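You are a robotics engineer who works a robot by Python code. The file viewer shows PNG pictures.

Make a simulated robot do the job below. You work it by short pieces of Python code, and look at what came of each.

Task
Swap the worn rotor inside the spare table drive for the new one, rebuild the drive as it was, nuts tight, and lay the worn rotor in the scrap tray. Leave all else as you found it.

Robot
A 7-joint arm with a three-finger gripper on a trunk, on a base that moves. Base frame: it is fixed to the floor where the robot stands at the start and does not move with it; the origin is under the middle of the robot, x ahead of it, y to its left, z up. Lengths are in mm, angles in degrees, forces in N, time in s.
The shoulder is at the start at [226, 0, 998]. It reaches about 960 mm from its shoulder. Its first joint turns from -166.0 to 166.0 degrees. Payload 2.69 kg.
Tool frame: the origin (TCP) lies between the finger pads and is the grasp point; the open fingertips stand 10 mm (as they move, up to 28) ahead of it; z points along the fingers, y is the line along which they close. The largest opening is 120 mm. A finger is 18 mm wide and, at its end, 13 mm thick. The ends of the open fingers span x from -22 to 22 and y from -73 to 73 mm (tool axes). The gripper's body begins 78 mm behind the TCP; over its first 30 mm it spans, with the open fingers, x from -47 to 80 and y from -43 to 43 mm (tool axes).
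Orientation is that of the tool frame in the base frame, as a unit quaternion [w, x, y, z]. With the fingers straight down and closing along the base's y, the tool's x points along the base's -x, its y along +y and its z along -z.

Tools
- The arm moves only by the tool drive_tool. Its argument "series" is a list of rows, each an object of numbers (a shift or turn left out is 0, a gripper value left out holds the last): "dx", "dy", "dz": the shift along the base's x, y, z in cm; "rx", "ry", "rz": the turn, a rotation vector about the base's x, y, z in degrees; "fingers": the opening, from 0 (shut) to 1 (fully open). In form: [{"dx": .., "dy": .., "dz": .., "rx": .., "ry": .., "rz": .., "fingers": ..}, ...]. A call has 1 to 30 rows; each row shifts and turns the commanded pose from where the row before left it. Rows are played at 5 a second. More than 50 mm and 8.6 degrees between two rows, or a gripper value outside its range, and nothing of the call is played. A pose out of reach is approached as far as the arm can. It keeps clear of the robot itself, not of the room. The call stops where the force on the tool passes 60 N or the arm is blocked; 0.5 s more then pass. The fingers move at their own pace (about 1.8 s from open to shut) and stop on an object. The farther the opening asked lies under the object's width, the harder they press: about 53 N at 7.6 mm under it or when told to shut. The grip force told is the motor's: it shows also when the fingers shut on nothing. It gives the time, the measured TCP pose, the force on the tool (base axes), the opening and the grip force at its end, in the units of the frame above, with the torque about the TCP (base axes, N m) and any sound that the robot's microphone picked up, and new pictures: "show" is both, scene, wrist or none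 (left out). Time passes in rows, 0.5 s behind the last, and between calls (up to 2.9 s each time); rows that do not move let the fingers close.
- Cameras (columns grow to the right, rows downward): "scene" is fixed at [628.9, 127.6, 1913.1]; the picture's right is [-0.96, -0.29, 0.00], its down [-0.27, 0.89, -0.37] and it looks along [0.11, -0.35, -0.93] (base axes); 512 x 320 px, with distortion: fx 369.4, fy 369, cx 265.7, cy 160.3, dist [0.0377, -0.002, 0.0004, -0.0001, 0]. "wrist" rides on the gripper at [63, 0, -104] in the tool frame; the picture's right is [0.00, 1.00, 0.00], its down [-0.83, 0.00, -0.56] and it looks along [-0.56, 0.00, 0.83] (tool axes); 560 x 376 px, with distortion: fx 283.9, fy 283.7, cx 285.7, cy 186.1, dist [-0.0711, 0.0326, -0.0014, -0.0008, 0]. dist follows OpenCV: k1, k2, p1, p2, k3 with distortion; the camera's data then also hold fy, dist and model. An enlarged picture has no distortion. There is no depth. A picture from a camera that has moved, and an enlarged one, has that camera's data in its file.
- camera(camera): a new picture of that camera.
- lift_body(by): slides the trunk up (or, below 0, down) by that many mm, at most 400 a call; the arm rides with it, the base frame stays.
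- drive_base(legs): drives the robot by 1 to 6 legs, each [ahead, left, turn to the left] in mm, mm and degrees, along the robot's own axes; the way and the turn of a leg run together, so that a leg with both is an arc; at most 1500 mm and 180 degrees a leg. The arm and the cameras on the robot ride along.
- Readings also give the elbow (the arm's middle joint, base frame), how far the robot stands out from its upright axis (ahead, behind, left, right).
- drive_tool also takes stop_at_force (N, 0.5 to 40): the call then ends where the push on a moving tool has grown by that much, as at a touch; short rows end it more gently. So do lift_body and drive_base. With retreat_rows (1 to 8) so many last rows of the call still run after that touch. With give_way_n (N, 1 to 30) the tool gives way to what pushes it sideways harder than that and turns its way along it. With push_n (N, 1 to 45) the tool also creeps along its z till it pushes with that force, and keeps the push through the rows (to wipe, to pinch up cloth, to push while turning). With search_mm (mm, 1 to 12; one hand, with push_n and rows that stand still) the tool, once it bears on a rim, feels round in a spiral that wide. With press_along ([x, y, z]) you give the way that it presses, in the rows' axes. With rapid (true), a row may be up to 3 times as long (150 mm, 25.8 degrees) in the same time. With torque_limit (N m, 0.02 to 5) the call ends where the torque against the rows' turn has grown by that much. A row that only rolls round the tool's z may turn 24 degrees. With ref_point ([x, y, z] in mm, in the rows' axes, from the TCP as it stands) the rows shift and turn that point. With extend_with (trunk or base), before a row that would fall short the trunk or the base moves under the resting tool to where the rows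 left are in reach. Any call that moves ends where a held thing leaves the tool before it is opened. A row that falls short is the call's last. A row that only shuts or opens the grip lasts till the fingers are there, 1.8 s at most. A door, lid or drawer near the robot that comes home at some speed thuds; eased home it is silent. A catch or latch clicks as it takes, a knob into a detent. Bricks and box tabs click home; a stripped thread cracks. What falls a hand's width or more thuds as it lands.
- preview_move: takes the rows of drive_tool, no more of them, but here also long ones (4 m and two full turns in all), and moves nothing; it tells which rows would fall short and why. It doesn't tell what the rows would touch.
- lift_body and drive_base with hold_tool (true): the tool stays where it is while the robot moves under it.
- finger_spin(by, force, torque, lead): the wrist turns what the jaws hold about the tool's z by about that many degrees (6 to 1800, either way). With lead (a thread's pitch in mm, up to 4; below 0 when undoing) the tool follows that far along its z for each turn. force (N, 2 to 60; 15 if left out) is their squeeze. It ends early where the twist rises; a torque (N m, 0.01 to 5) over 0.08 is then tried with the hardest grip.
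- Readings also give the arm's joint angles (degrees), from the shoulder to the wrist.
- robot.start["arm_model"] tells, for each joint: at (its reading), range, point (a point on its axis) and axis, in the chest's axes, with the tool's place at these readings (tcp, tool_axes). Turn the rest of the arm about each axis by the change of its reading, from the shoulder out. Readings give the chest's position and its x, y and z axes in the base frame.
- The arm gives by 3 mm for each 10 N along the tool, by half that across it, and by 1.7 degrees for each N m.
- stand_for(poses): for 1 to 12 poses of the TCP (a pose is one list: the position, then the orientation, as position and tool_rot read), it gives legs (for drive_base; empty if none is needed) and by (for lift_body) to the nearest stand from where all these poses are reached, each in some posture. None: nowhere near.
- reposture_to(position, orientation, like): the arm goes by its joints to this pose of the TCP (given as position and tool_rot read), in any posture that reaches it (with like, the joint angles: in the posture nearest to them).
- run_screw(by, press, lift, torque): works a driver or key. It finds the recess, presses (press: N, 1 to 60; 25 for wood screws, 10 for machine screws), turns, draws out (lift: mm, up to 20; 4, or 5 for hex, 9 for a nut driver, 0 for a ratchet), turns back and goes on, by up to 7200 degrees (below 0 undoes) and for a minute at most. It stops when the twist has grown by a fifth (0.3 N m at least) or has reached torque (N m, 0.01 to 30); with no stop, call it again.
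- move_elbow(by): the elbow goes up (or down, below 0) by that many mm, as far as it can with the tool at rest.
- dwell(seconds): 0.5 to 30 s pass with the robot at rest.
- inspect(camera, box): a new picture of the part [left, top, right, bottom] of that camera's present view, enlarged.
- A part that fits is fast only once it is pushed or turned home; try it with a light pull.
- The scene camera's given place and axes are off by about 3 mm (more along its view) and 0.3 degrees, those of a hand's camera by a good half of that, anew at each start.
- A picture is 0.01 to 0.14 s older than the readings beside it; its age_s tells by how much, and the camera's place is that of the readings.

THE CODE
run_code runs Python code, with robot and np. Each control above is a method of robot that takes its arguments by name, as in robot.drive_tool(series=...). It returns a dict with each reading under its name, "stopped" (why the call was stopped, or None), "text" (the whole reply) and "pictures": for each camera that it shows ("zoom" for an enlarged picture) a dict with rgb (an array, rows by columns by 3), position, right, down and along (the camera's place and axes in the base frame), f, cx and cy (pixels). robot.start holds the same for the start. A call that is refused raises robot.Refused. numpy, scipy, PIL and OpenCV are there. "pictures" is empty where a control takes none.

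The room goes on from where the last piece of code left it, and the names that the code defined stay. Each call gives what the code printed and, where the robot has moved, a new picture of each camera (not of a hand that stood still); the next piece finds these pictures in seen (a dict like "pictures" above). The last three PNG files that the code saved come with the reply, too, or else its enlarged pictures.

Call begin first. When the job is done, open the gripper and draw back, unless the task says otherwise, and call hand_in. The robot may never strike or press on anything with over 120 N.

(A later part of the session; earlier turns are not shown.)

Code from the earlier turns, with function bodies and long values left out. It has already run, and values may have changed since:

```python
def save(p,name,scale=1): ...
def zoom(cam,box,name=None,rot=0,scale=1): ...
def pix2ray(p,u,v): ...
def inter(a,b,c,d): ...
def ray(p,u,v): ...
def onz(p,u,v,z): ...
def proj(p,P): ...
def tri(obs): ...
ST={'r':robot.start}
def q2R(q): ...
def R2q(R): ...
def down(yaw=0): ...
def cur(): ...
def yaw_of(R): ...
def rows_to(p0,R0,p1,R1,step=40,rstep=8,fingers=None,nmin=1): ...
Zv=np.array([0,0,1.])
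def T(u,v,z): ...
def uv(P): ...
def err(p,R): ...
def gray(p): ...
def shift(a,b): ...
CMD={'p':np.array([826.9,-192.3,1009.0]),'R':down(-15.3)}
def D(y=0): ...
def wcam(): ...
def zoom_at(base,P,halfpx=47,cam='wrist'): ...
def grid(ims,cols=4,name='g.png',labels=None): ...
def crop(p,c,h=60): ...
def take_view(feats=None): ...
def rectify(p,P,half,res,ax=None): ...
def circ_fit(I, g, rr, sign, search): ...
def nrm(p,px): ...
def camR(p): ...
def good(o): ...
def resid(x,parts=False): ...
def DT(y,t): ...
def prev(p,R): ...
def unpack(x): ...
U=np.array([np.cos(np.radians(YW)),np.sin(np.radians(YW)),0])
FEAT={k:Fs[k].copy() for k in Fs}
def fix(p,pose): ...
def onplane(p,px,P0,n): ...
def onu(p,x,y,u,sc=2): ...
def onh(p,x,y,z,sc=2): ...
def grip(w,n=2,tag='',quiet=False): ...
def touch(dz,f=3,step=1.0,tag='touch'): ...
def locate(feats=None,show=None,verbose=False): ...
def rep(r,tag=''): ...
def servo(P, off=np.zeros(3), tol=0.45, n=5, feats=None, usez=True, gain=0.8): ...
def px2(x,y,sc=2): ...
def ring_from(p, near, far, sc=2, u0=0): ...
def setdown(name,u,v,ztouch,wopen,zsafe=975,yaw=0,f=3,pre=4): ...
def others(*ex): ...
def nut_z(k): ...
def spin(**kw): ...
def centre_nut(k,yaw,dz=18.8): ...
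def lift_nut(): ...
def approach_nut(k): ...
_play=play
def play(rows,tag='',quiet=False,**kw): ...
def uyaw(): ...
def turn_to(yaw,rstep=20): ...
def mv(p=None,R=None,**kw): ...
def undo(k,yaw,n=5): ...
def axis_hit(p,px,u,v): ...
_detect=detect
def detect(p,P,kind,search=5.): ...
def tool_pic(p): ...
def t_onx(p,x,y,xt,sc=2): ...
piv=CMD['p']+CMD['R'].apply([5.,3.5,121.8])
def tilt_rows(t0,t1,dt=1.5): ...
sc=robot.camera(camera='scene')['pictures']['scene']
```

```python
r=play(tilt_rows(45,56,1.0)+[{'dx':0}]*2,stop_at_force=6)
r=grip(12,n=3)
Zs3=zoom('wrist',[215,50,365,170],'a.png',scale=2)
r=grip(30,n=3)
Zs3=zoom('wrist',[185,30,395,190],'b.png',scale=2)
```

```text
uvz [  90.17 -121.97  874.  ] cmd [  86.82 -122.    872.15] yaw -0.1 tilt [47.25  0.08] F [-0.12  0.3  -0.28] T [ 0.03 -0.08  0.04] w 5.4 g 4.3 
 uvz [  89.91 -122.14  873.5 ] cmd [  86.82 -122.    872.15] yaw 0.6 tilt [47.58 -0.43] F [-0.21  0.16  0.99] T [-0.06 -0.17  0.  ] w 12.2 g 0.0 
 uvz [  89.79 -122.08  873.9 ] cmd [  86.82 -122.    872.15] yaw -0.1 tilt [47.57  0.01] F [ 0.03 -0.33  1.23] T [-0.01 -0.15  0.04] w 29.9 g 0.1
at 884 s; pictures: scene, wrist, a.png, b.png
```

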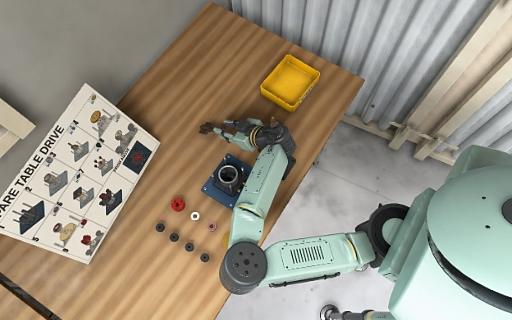

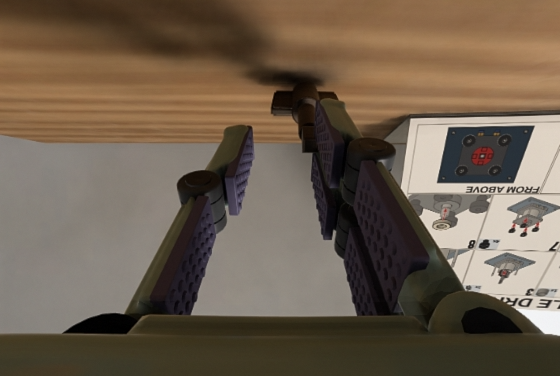

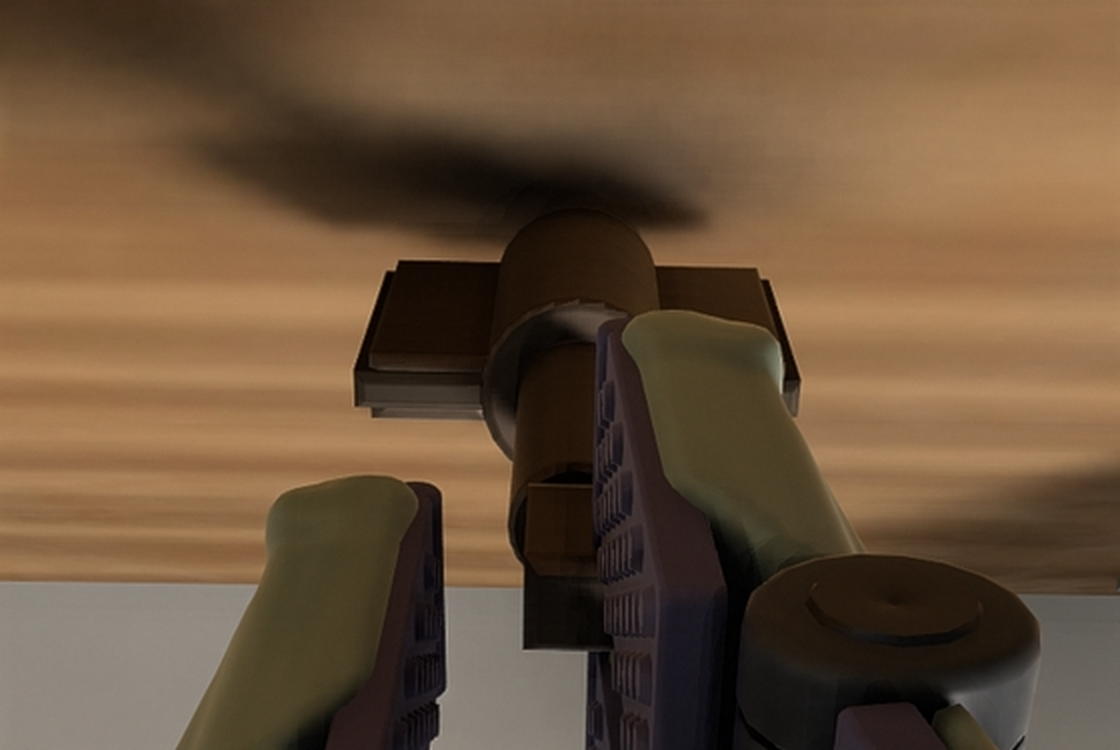

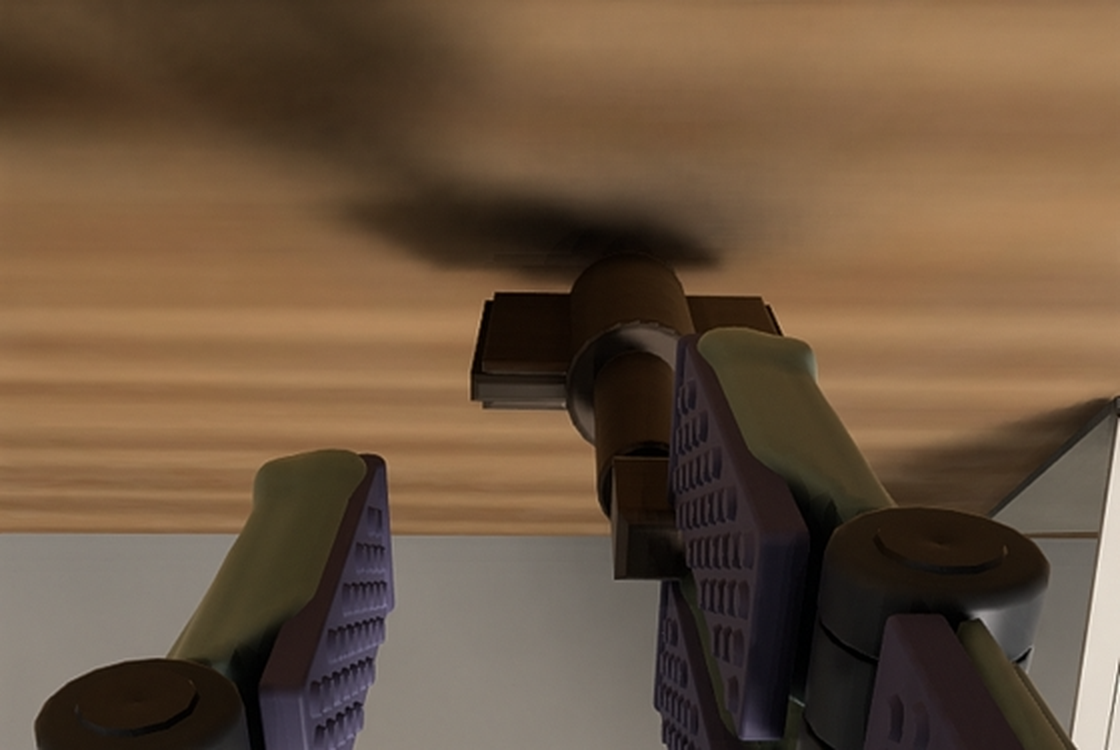

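```python
ims=[];lab=[]
JB=[255,70,349,165]
ims.append(zoom('wrist',JB)['rgb']); lab.append('0')
for i in range(5):
    r=_play([{'dz':-0.1}]*2+[{'dx':0}]*2,stop_at_force=10)
    ims.append(zoom('wrist',JB)['rgb']); lab.append(str(i+1))
    if r['stopped'] or r['mean force'][2]>11: break
grid(ims,3,'g.png',lab)
```

```text
uvz [  88.17 -123.35  871.2 ] cmd [  86.82 -122.    870.15] yaw -0.0 tilt [47.72 -0.07] F [-0.74  0.29  3.19] T [ 0.02 -0.27  0.02] w 29.9 g 0.1 
 uvz [  89.16 -122.04  870.4 ] cmd [  86.82 -122.    868.15] yaw -0.1 tilt [47.9   0.22] F [-2.34  0.55  4.43] T [ 0.13 -0.33  0.09] w 29.9 g 0.4 
 uvz [  89.34 -121.58  869.4 ] cmd [  86.82 -122.    866.15] yaw -0.3 tilt [47.9   0.16] F [-2.51  0.08  5.06] T [ 0.09 -0.41  0.11] w 29.9 g 0.1 
 uvz [  88.7 -123.   865.4] cmd [  86.82 -122.    864.15] yaw -0.2 tilt [47.76  0.14] F [-1.94  0.59  3.65] T [ 0.08 -0.24  0.06] w 29.9 g 0.0 
 uvz [  88.66 -123.63  861.4 ] cmd [  86.82 -122.    862.15] yaw 0.0 tilt [47.58 -0.09] F [-1.03  0.08  1.83] T [ 0.03 -0.19  0.01] w 29.9 g 0.1
at 889 s; pictures: scene, wrist, g.png
```

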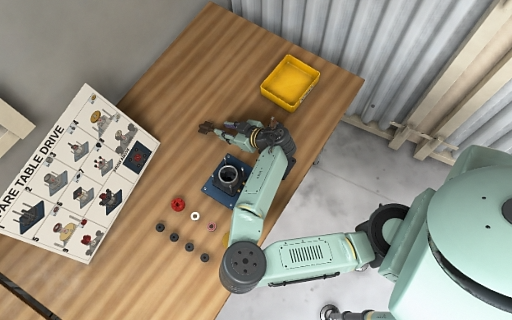

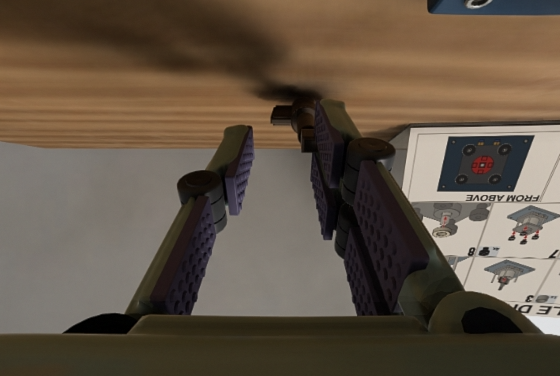

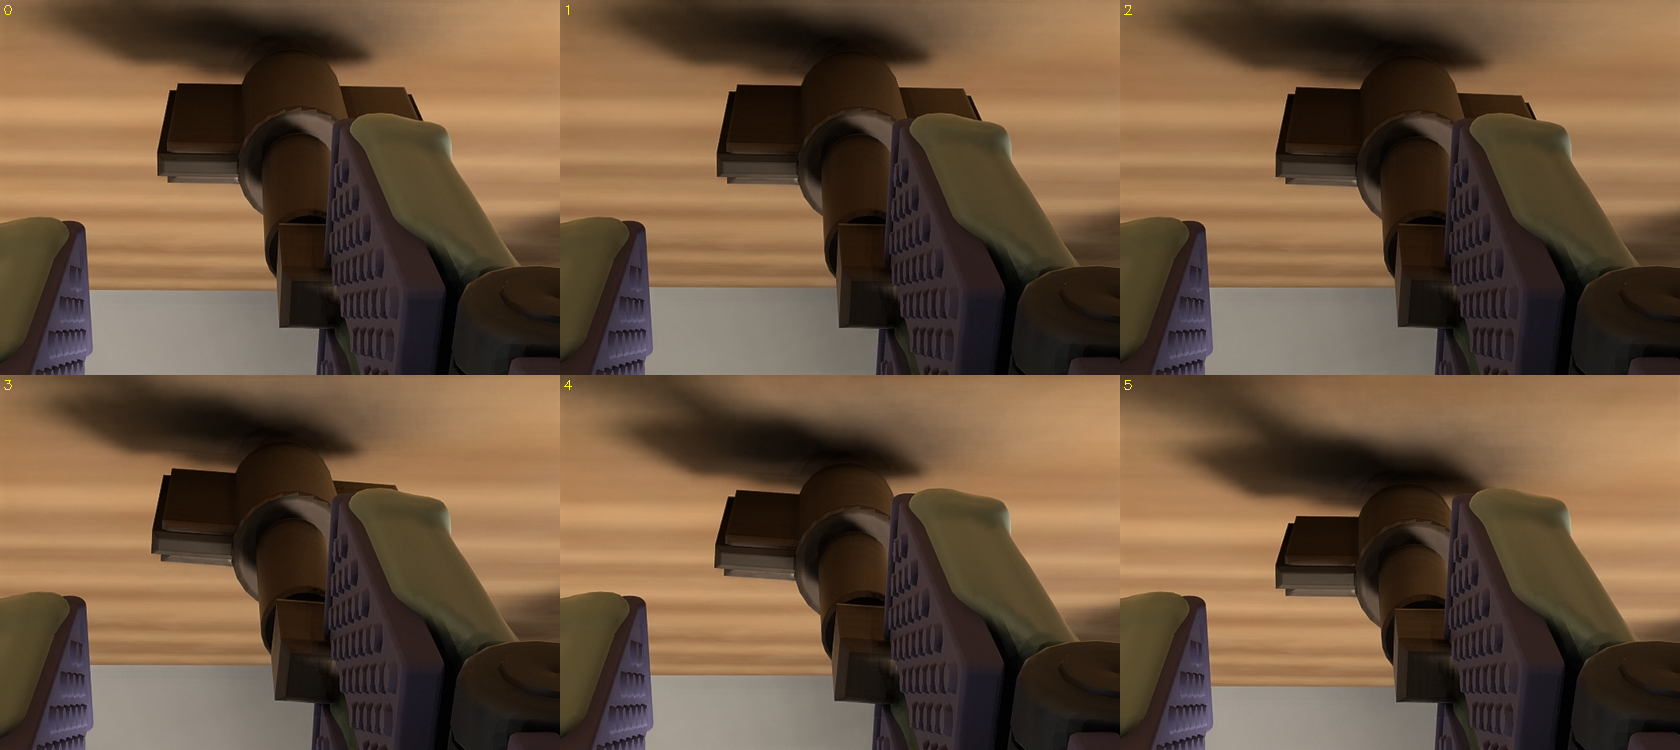

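```python
ims=[];lab=[]
JB=[235,70,365,175]
for i in range(6):
    r=_play([{'dz':-0.1}]*3+[{'dx':0}]*2,stop_at_force=8)
    ims.append(zoom('wrist',JB)['rgb']); lab.append(str(i+1))
    if r['stopped'] or r['mean force'][2]>9 or (abs(r['mean force'][2])<0.45 and abs(r['wrist_torque'][1])<0.05): break
grid(ims,3,'g.png',lab)
```

```text
uvz [  87.87 -121.88  860.5 ] cmd [  86.82 -122.    859.15] yaw -0.1 tilt [47.63  0.02] F [-1.36  0.11  1.72] T [ 0.01 -0.17  0.01] w 29.9 g 0.6 
 uvz [  88.49 -122.64  855.9 ] cmd [  86.82 -122.    856.15] yaw -0.1 tilt [47.63  0.02] F [-0.97  0.14  2.55] T [ 0.03 -0.19 -0.03] w 29.9 g 0.0 
 uvz [  88.23 -122.82  853.  ] cmd [  86.82 -122.    853.15] yaw 0.1 tilt [47.63  0.08] F [-2.03  0.42  3.15] T [ 0.07 -0.25  0.06] w 29.9 g 0.2 
 uvz [  87.87 -121.88  850.2 ] cmd [  86.82 -122.    850.15] yaw -0.0 tilt [47.72 -0.07] F [-2.31 -0.14  3.5 ] T [ 0.04 -0.31  0.01] w 29.9 g 0.1 
 uvz [  87.21 -121.75  846.9 ] cmd [  86.82 -122.    847.15] yaw 0.2 tilt [47.64 -0.02] F [-1.14  0.05  2.44] T [ 0.02 -0.23  0.04] w 29.9 g 0.3 
 uvz [  88.72 -123.82  844.9 ] cmd [  86.82 -122.    844.15] yaw 0.1 tilt [47.69  0.09] F [-1.42  0.8   2.74] T [ 0.08 -0.22  0.12] w 29.9 g 0.5
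at 896 s; pictures: scene, wrist, g.png
```

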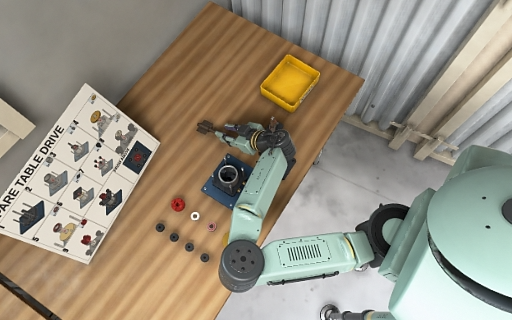

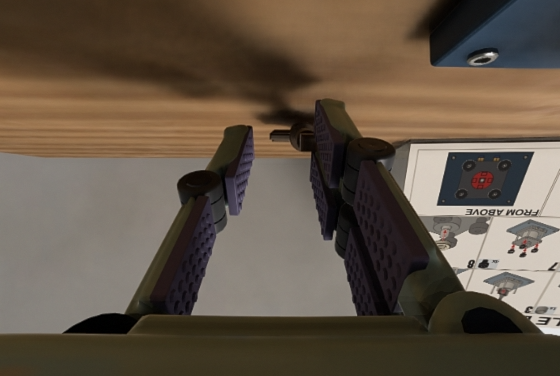

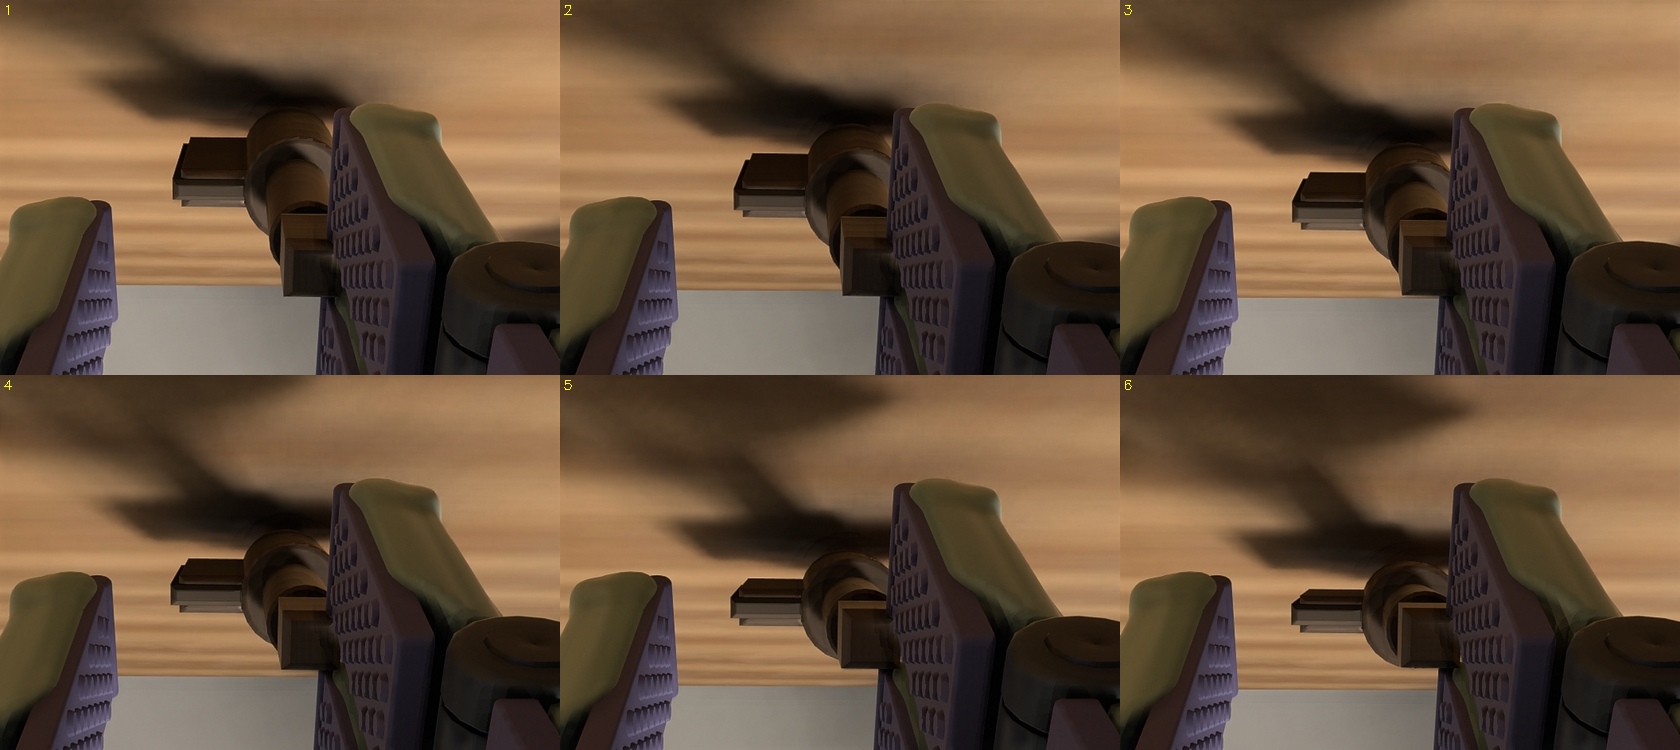

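```python
ims=[];lab=[]
JP=np.array([0,15.,26]); t=56.
def rock(t1,dz=0,n=3,f=8):
    global t
    P=CMD['p']+CMD['R'].apply(JP); rows=[]; p,R=CMD['p'],CMD['R']
    for k in range(1,n+1):
        R1=DT(0,t+(t1-t)*k/n); p1=P+Zv*dz*k/n-R1.apply(JP); rows+=rows_to(p,R,p1,R1,step=100,rstep=100); p,R=p1,R1
    t=t1
    return _play(rows+[{'dx':0}]*2,tag='t%.0f'%t,stop_at_force=f)
for i in range(6):
    r=rock(t-3,-1.2)
    ims.append(zoom('wrist',JB)['rgb']); lab.append(str(t))
    if r['stopped'] or r['mean force'][2]>9 or (abs(r['mean force'][2])<0.5 and abs(r['wrist_torque'][1])<0.06): break
grid(ims,3,'g.png',lab)
```

```text
t53 uvz [  88.19 -122.31  843.5 ] cmd [  87.61 -122.    844.06] yaw 0.2 tilt [45.75 -0.08] F [-0.81  0.34  2.16] T [ 0.05 -0.25  0.03] w 29.9 g 0.3 
t50 uvz [  92.04 -121.97  842.8 ] cmd [  88.46 -122.    843.93] yaw 0.4 tilt [43.87 -0.29] F [-0.31  0.55  0.22] T [-0.    0.01 -0.02] w 29.9 g 0.1
at 899 s; pictures: scene, wrist, g.png
```

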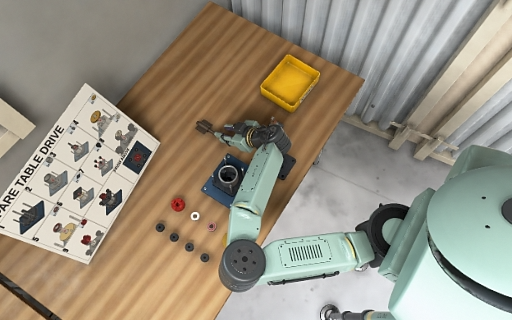

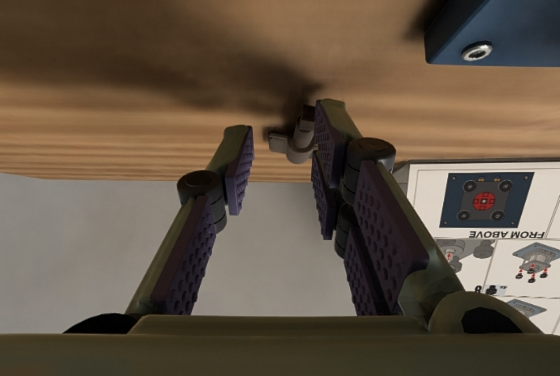

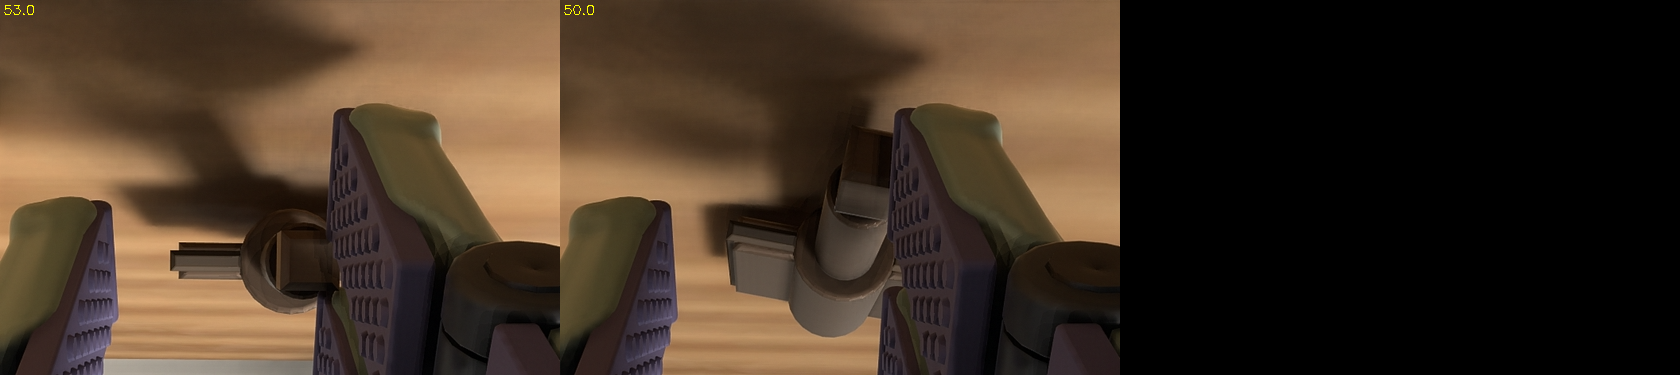

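```python
mv(CMD['p']+Zv*15-U*6,step=4,stop_at_force=4)
mv(CMD['p']+Zv*120,step=20,quiet=True)
mv(T(130,-120,985),D(0),fingers=1.0,rstep=5)
save(wcam(),'a.png')
mv(T(-60,-140,985),D(0),quiet=True); locate(verbose=True,show='g.png')
NR1=fix(zoom_at(ST['base'],T(-20,-215,860),60),ST['pose']); save(NR1,'b.png',2)
```

```text
uvz [  83.27 -121.39  858.3 ] cmd [  82.46 -122.    858.93] yaw 0.1 tilt [43.81  0.13] F [ 0.21 -0.77  0.  ] T [-0.02 -0.01  0.02] w 29.9 g 0.0 
 uvz [ 131.8  -120.93  985.9 ] cmd [ 130. -120.  985.] yaw -0.2 tilt [-0.28 -0.5 ] F [-0.97  0.87 -0.3 ] T [-0.    0.04  0.  ] w 119.8 g 0.1 
  loc n 5 uvz [ -59.1  -140.47  985.17] -cmd [ 0.9  -0.47  0.17] -read [ 0.62 -0.38 -0.43] yaw -0.18 tilt [-0.08 -0.38] res 0.05
at 906 s; pictures: scene, wrist, a.png, g.png, b.png
```

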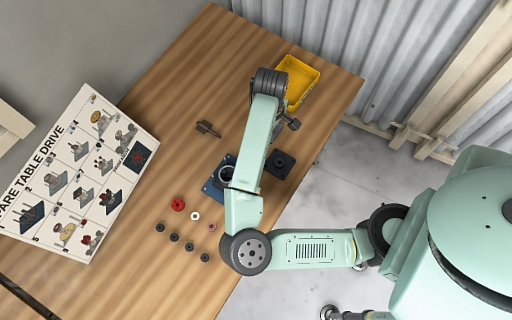

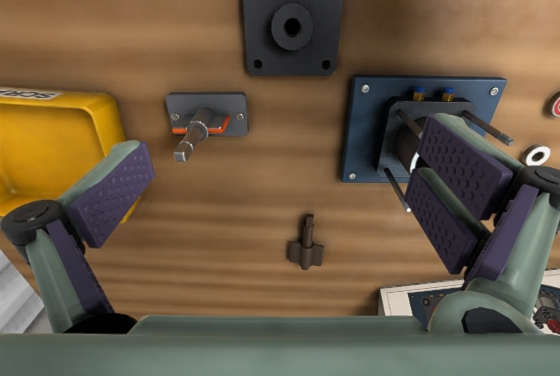

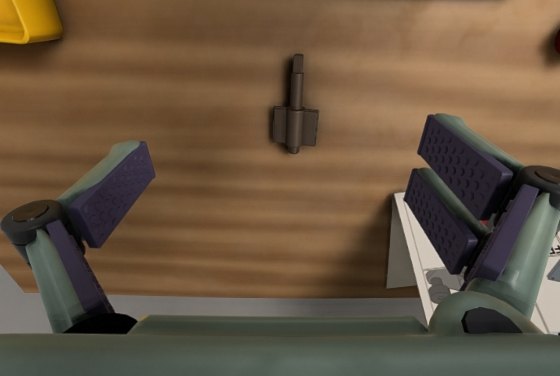

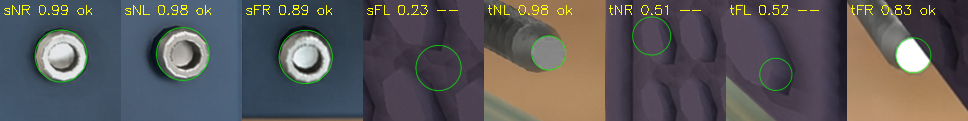

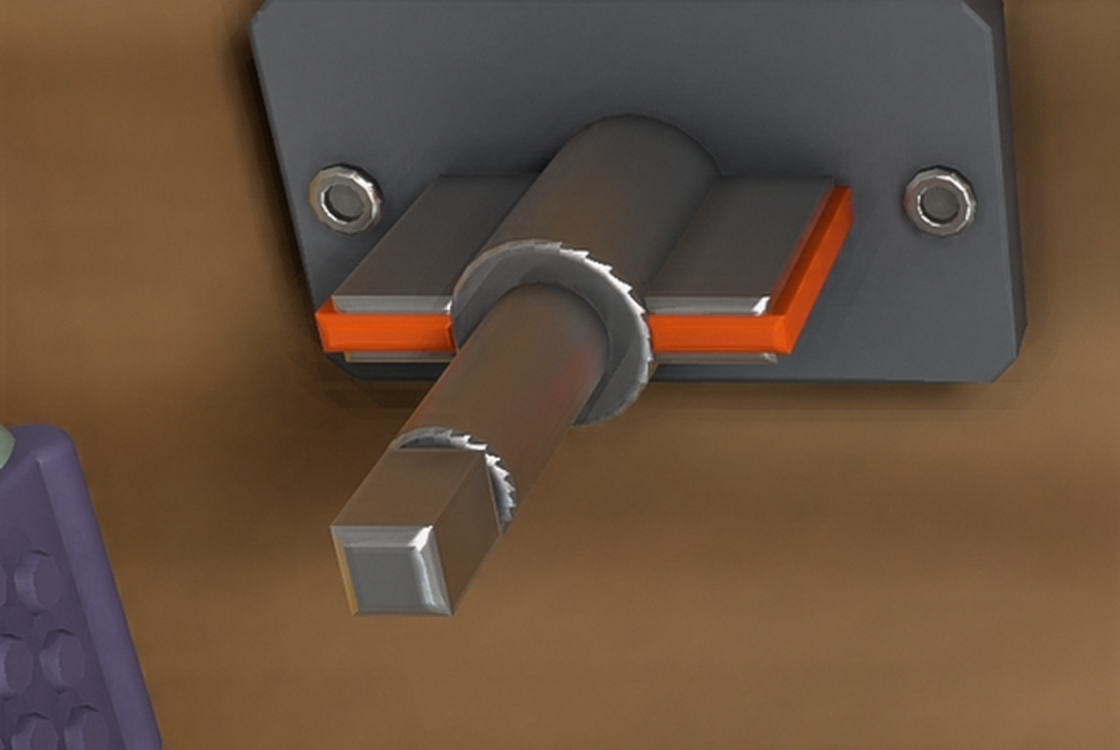

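```python
P1=[onz(NR1,*px2(346,199),812.9),onz(NR1,*px2(940,202),812.9)]; print([uv(p) for p in P1])
o1=[detect(NR1,p,'s',2.) for p in P1]; print([(uv(o['P']),o['r'],o['score']) for o in o1])
pose1=ST['pose']
mv(T(-10,-213,975),D(0),quiet=True,hold=2); locate(verbose=True,show='g.png')
NR2=fix(zoom_at(ST['base'],T(-20,-213,865),60),ST['pose']); save(NR2,'b.png',2)
o2=[detect(fix(zoom_at(ST['base'],p),ST['pose']),p,'s',3.) for p in P1]; print([(uv(o['P']),o['r'],o['score']) for o in o2])
```

```text
[array([ -20.8 , -251.79,  812.9 ]), array([ -20.7 , -186.39,  812.9 ])]
[(array([ -20.65, -251.88,  812.9 ]), np.float64(4.058681927379616), np.float64(0.5334237479819041)), (array([ -20.71, -186.43,  812.9 ]), np.float64(4.021223389023709), np.float64(0.926031091926218))]
  loc n 1 uvz [  -8.6  -213.45  975.03] -cmd [ 1.4  -0.45  0.03] -read [0.16 0.22 0.13] yaw -0.06 tilt [-0.3  -0.26] res 0.00
[(array([ -19.77, -252.83,  812.9 ]), np.float64(4.022576896077892), np.float64(0.44627897315578935)), (array([ -19.95, -187.21,  812.9 ]), np.float64(4.006552157725233), np.float64(0.5894359666044767))]
at 907 s; pictures: scene, wrist, g.png, b.png
```

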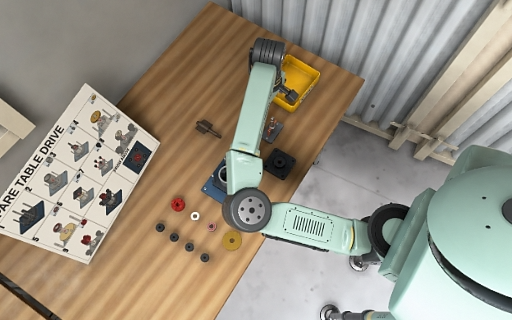

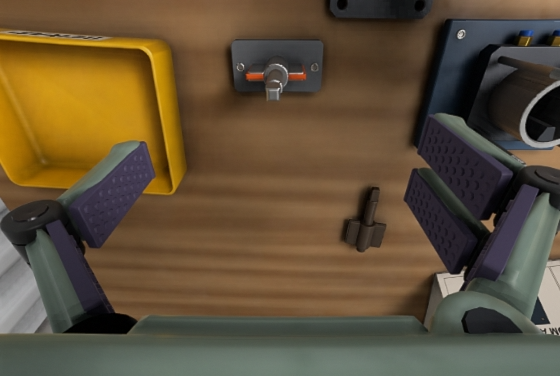

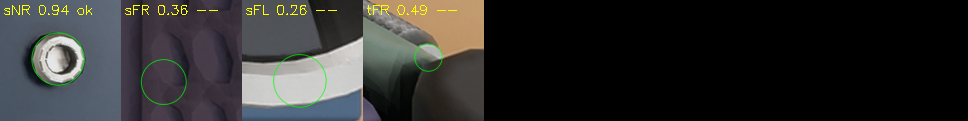

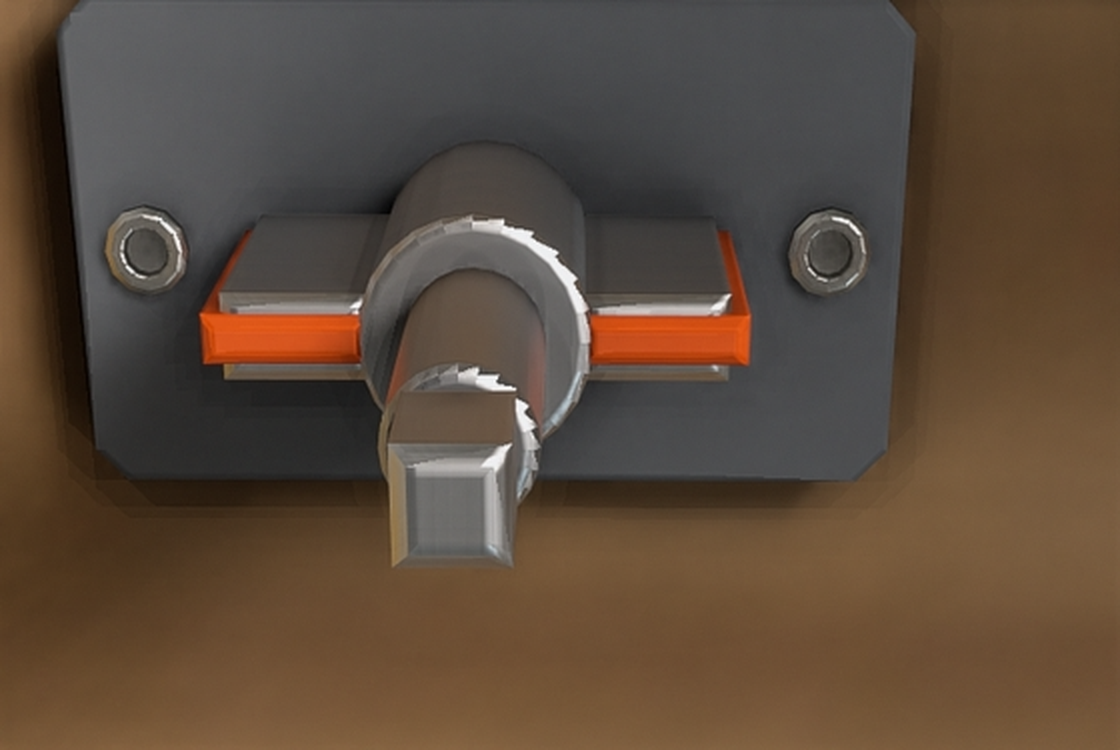

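```python
for nm,a,b in [('sR',(346,199),(147,250)),('sL',(940,202),(829,251)),('c1',(331,526),(388,444)),('c2',(433,526),(513,444)),('c3',(452,615),(515,569)),('c4',(352,614),(391,568)),('base1',(387,449),(399,392)),('base2',(485,449),(516,392)),('vane',(787,353),(750,366))]:
    X,res=tri([(NR1,*px2(*a)),(NR2,*px2(*b))]); print(nm,uv(X),res)
for z in (810,811,812):
    print(z,[uv(onz(NR1,*px2(*a),z)) for a in [(346,199),(940,202)]],[uv(onz(NR2,*px2(*a),z)) for a in [(147,250),(829,251)]])
for z in (897,898,899,900):
    print(z,np.mean([uv(onz(NR1,*px2(*a),z)) for a in [(331,526),(433,526),(452,615),(352,614)]],0),np.mean([uv(onz(NR2,*px2(*a),z)) for a in [(388,444),(513,444),(515,569),(391,568)]],0))
```

```text
sR [ -19.13 -253.53  808.54] [0.1 0.1]
sL [ -19.51 -186.93  809.68] [0.04 0.04]
c1 [ -23.31 -224.49  896.95] [0.08 0.08]
c2 [ -23.44 -215.95  897.18] [0.11 0.11]
c3 [ -15.03 -215.94  897.23] [0.23 0.23]
c4 [ -14.82 -224.63  896.65] [0.16 0.16]
base1 [ -23.26 -224.59  882.12] [0.1 0.1]
base2 [ -23.3  -216.03  882.12] [0.1 0.1]
vane [ -17.58 -196.81  847.86] [0.26 0.26]
810 [array([ -19.75, -252.98,  810.  ]), array([ -19.65, -186.9 ,  810.  ])] [array([ -19.32, -253.25,  810.  ]), array([ -19.53, -186.94,  810.  ])]
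811 [array([ -20.11, -252.57,  811.  ]), array([ -20.02, -186.72,  811.  ])] [array([ -19.5 , -253.09,  811.  ]), array([ -19.72, -187.04,  811.  ])]
812 [array([ -20.47, -252.16,  812.  ]), array([ -20.38, -186.55,  812.  ])] [array([ -19.69, -252.94,  812.  ]), array([ -19.91, -187.13,  812.  ])]
897 [ -19.28 -220.31  897.  ] [ -19.02 -220.17  897.  ]
898 [ -19.81 -219.89  898.  ] [ -19.3  -220.13  898.  ]
899 [ -20.34 -219.46  899.  ] [ -19.58 -220.08  899.  ]
900 [ -20.87 -219.03  900.  ] [ -19.86 -220.04  900.  ]
at 907 s; pictures: none, as the robot has not moved
```

```python
FEAT['pR']=T(-19.6,-253,809.9); FEAT['pL']=T(-19.6,-187,809.9)
_detect2=detect
def detect(p,P,kind,search=5.):
    if kind=='p':
        o=_detect(p,P,'s',search); o['ok']=o['score']>0.4 and o['e']<0.08 and 3.8<o['r']<4.25; return o
    return _detect2(p,P,kind,search)
DRV=[k for k in FEAT if k[0] in 'st']; STD=['pR','pL']
G=T(-13.0,-220,0)
mv(G+Zv*950,D(0),fingers=22/120,quiet=True); grip(22,quiet=True)
mv(G+Zv*932,step=5,quiet=True,stop_at_force=3)
servo(G+Zv*932,tol=0.5,n=4,feats=STD)
r=mv(CMD['p']-Zv*(ST['pose'][0][2]-913),step=2.5,stop_at_force=3,hold=2)
assert not r['stopped']
locate(STD,verbose=True,show='g.png')
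Zs=zoom('wrist',[215,75,355,195],'a.png',scale=2)
```

```text
servo n 1 err [-1.45  0.2   0.61] yaw -0.05 tilt [-0.21 -0.26]
  servo n 1 err [-0.47  0.54 -0.16] yaw -0.05 tilt [-0.21 -0.25]
  servo n 1 err [-0.46  0.55 -0.26] yaw -0.05 tilt [-0.22 -0.26]
  servo n 1 err [ 0.03 -0.52  0.4 ] yaw -0.05 tilt [-0.19 -0.27]
  servo n 1 err [0.57 0.07 0.37] yaw -0.05 tilt [-0.21 -0.27]
 uvz [ -13.04 -220.67  914.5 ] cmd [ -14.88 -219.39  913.84] yaw -0.0 tilt [-0.2  -0.26] F [-0.14 -0.17  0.22] T [0.   0.   0.01] w 21.7 g 0.1 
  loc n 2 uvz [ -13.74 -220.18  912.81] -cmd [ 1.14 -0.79 -1.03] -read [-0.7   0.49 -1.69] yaw 0.01 tilt [-0.21 -0.26] res 0.03
at 915 s; pictures: scene, wrist, g.png, a.png
```

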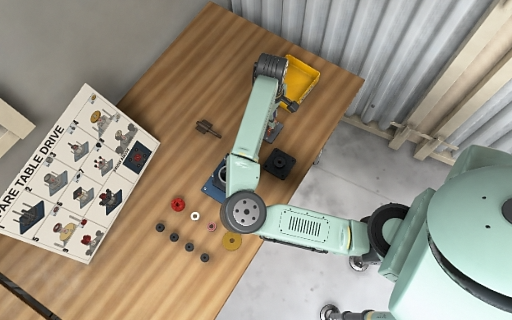

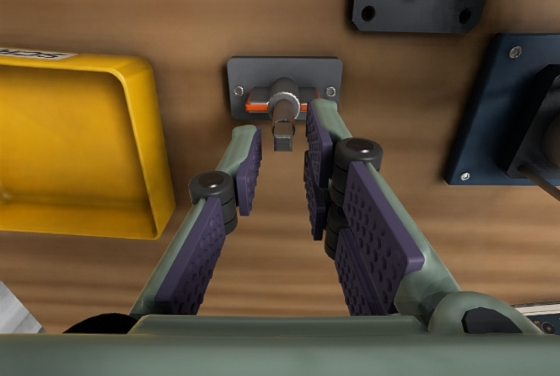

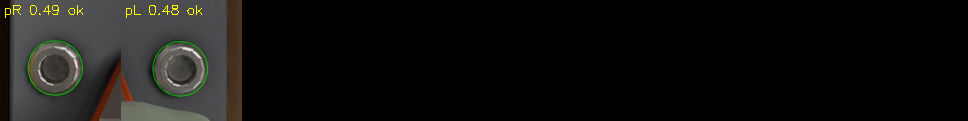

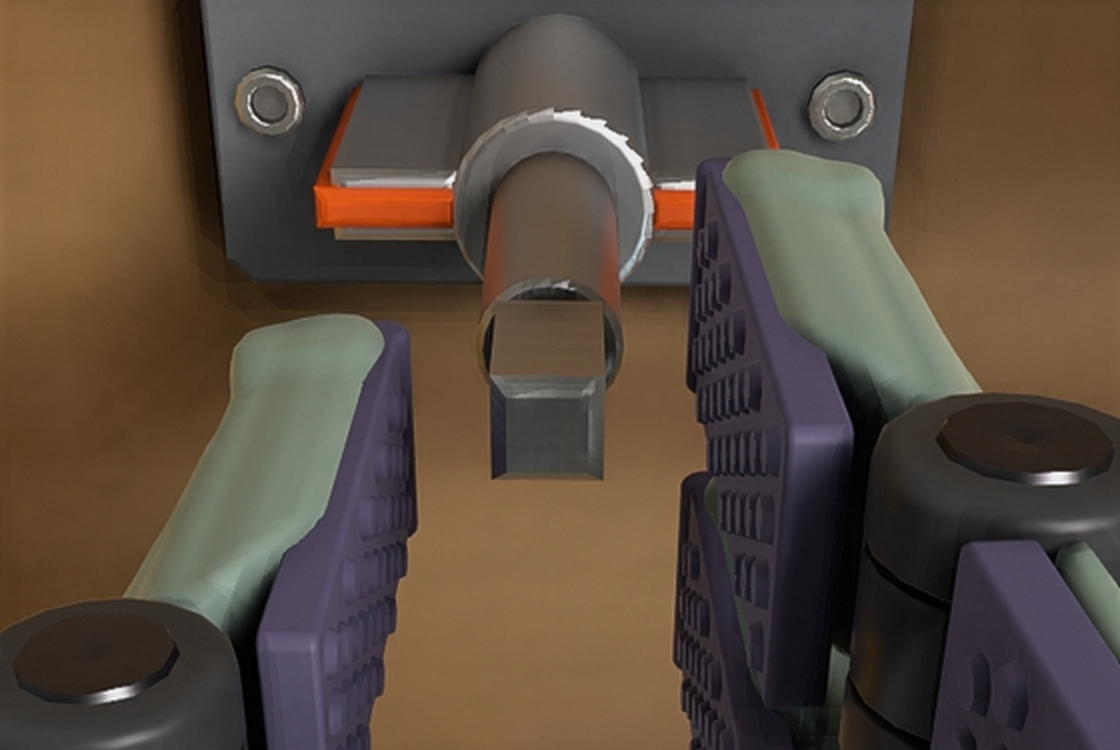

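```python
def t_onz(p,x,y,zt,sc=2): return onplane(tool_pic(p),px2(x,y,sc),np.array([0,0,zt]),np.array([0,0,1.]))
zt=ST['pose'][0][2]-898.3
print('square',[t_onz(Zs,*a,zt) for a in [(490,376),(606,377),(604,480),(492,479)]])
print('single tip',t_onz(Zs,405,324,28),t_onz(Zs,417,532,28))
print('twin tips',t_onz(Zs,702,160,28),t_onz(Zs,688,388,28),t_onz(Zs,683,478,28),t_onz(Zs,673,665,28))
```

```text
square [array([10.4 , -3.91, 14.51]), array([10.36,  4.42, 14.51]), array([ 2.13,  4.42, 14.51]), array([ 2.18, -3.92, 14.51])]
single tip [  8.89 -11.08  28.  ] [ -9.65 -10.9   28.  ]
twin tips [21.89 11.66 28.  ] [ 3.57 11.43 28.  ] [-4.47 11.37 28.  ] [-22.94  11.28  28.  ]
at 915 s; pictures: none, as the robot has not moved
```

```python
grip(12,quiet=True); grip(3,n=3)
RB=[225,60,345,170]
NH0=zoom('wrist',RB,'a.png',scale=2)
for dz in (3,5,8):
    r=mv(CMD['p']+Zv*dz,step=1.2,stop_at_force=8,hold=3)
    if r['stopped']: break
NH1=zoom('wrist',RB,'b.png',scale=2)
```

```text
uvz [ -13.07 -220.57  914.5 ] cmd [ -14.88 -219.39  913.84] yaw -0.0 tilt [-0.2  -0.26] F [ 0.03 -0.11  0.08] T [-0.04  0.02 -0.04] w 8.4 g 39.2 
 uvz [ -13.83 -220.06  915.9 ] cmd [ -14.88 -219.39  916.84] yaw -0.0 tilt [-0.2  -0.26] F [ 0.11 -0.34 -1.46] T [ 0.01 -0.02  0.01] w 8.4 g 39.8 
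 uvz [ -12.56 -219.81  922.5 ] cmd [ -14.88 -219.39  921.84] yaw -0.0 tilt [-0.2  -0.26] F [-0.09 -0.07 -1.72] T [ 0.01 -0.04 -0.03] w 8.4 g 38.8 
 uvz [ -13.19 -220.5   930.5 ] cmd [ -14.88 -219.39  929.84] yaw -0.0 tilt [-0.2  -0.26] F [-0.36  0.12 -2.1 ] T [ 0.02 -0.04  0.01] w 8.4 g 38.9
at 923 s; pictures: scene, wrist, a.png, b.png
```

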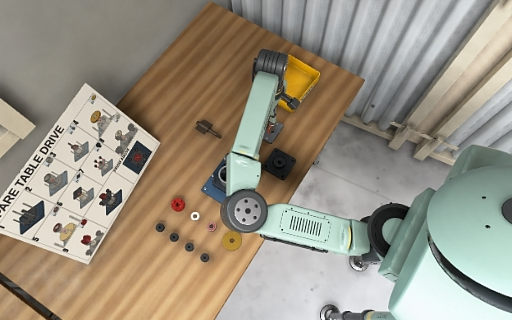

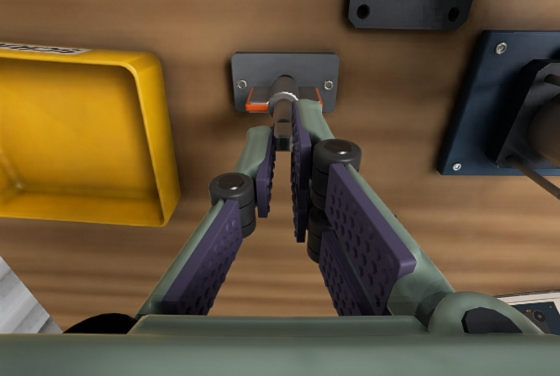

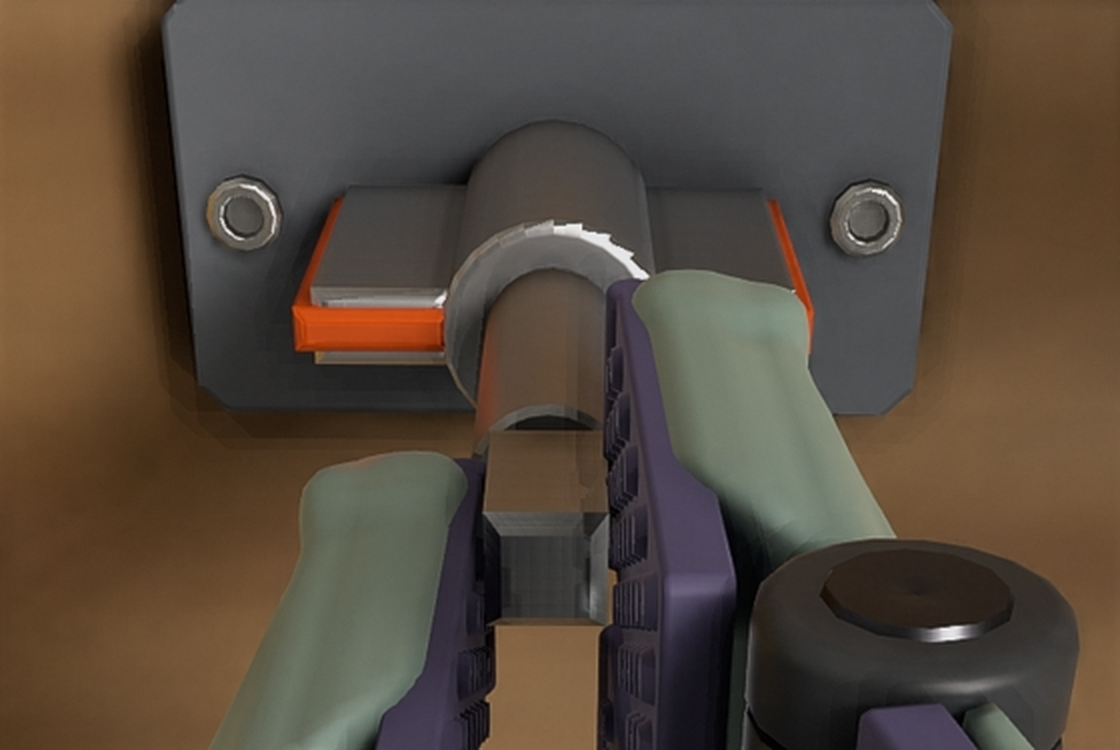

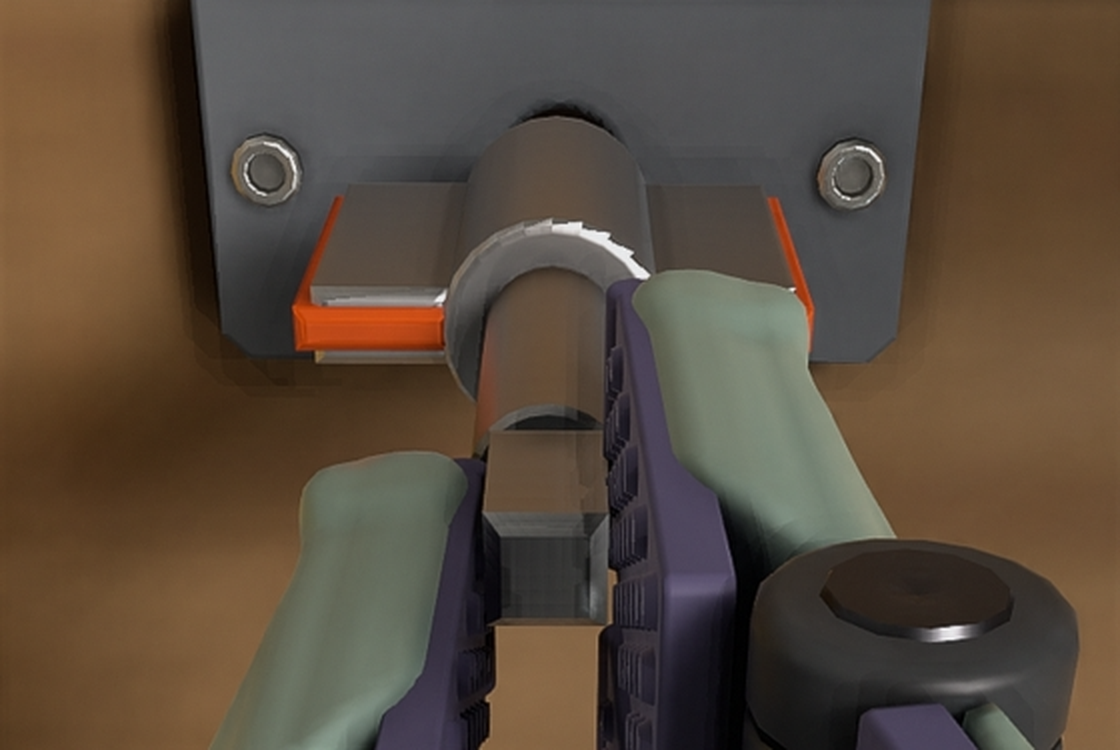

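```python
r=mv(T(-13,-220,945),step=3)
r=mv(T(6.3,-130,945),step=4)
a=zoom('wrist',RB)
assert r['grasp_force']>30 and r['grip_width']>7.5
r=mv(T(6.3,-125,1000),step=4)
r=mv(T(6.3,0,1000),step=4.4)
locate(DRV,verbose=True,show='g.png')
NH2=zoom('wrist',RB,'b.png',scale=2)
```

```text
uvz [ -12.6  -220.03  944.3 ] cmd [ -13. -220.  945.] yaw -0.0 tilt [-0.2  -0.26] F [-0.24 -1.   -1.5 ] T [ 0.02 -0.06 -0.01] w 8.4 g 39.1 
 uvz [   9.15 -129.86  943.4 ] cmd [   6.3 -130.   945. ] yaw -0.0 tilt [-0.2  -0.26] F [-0.59  0.25 -1.6 ] T [-0.02 -0.03  0.01] w 8.4 g 38.7 
 uvz [   9.48 -124.69 1000.4 ] cmd [   6.3 -125.  1000. ] yaw -0.0 tilt [-0.2  -0.26] F [-0.62  0.35 -1.7 ] T [-0.03 -0.02 -0.03] w 8.4 g 38.6 
 uvz [  6.76  -0.1  997.6 ] cmd [   6.3   -0.  1000. ] yaw -0.0 tilt [-0.2  -0.26] F [ 0.19  0.05 -2.4 ] T [-0.01 -0.05  0.01] w 8.4 g 38.9 
  loc n 7 uvz [  6.63   0.05 998.53] -cmd [ 0.33  0.05 -1.47] -read [-0.12  0.15  0.93] yaw 0.07 tilt [-0.22 -0.32] res 0.02
at 938 s; pictures: scene, wrist, g.png, b.png
```

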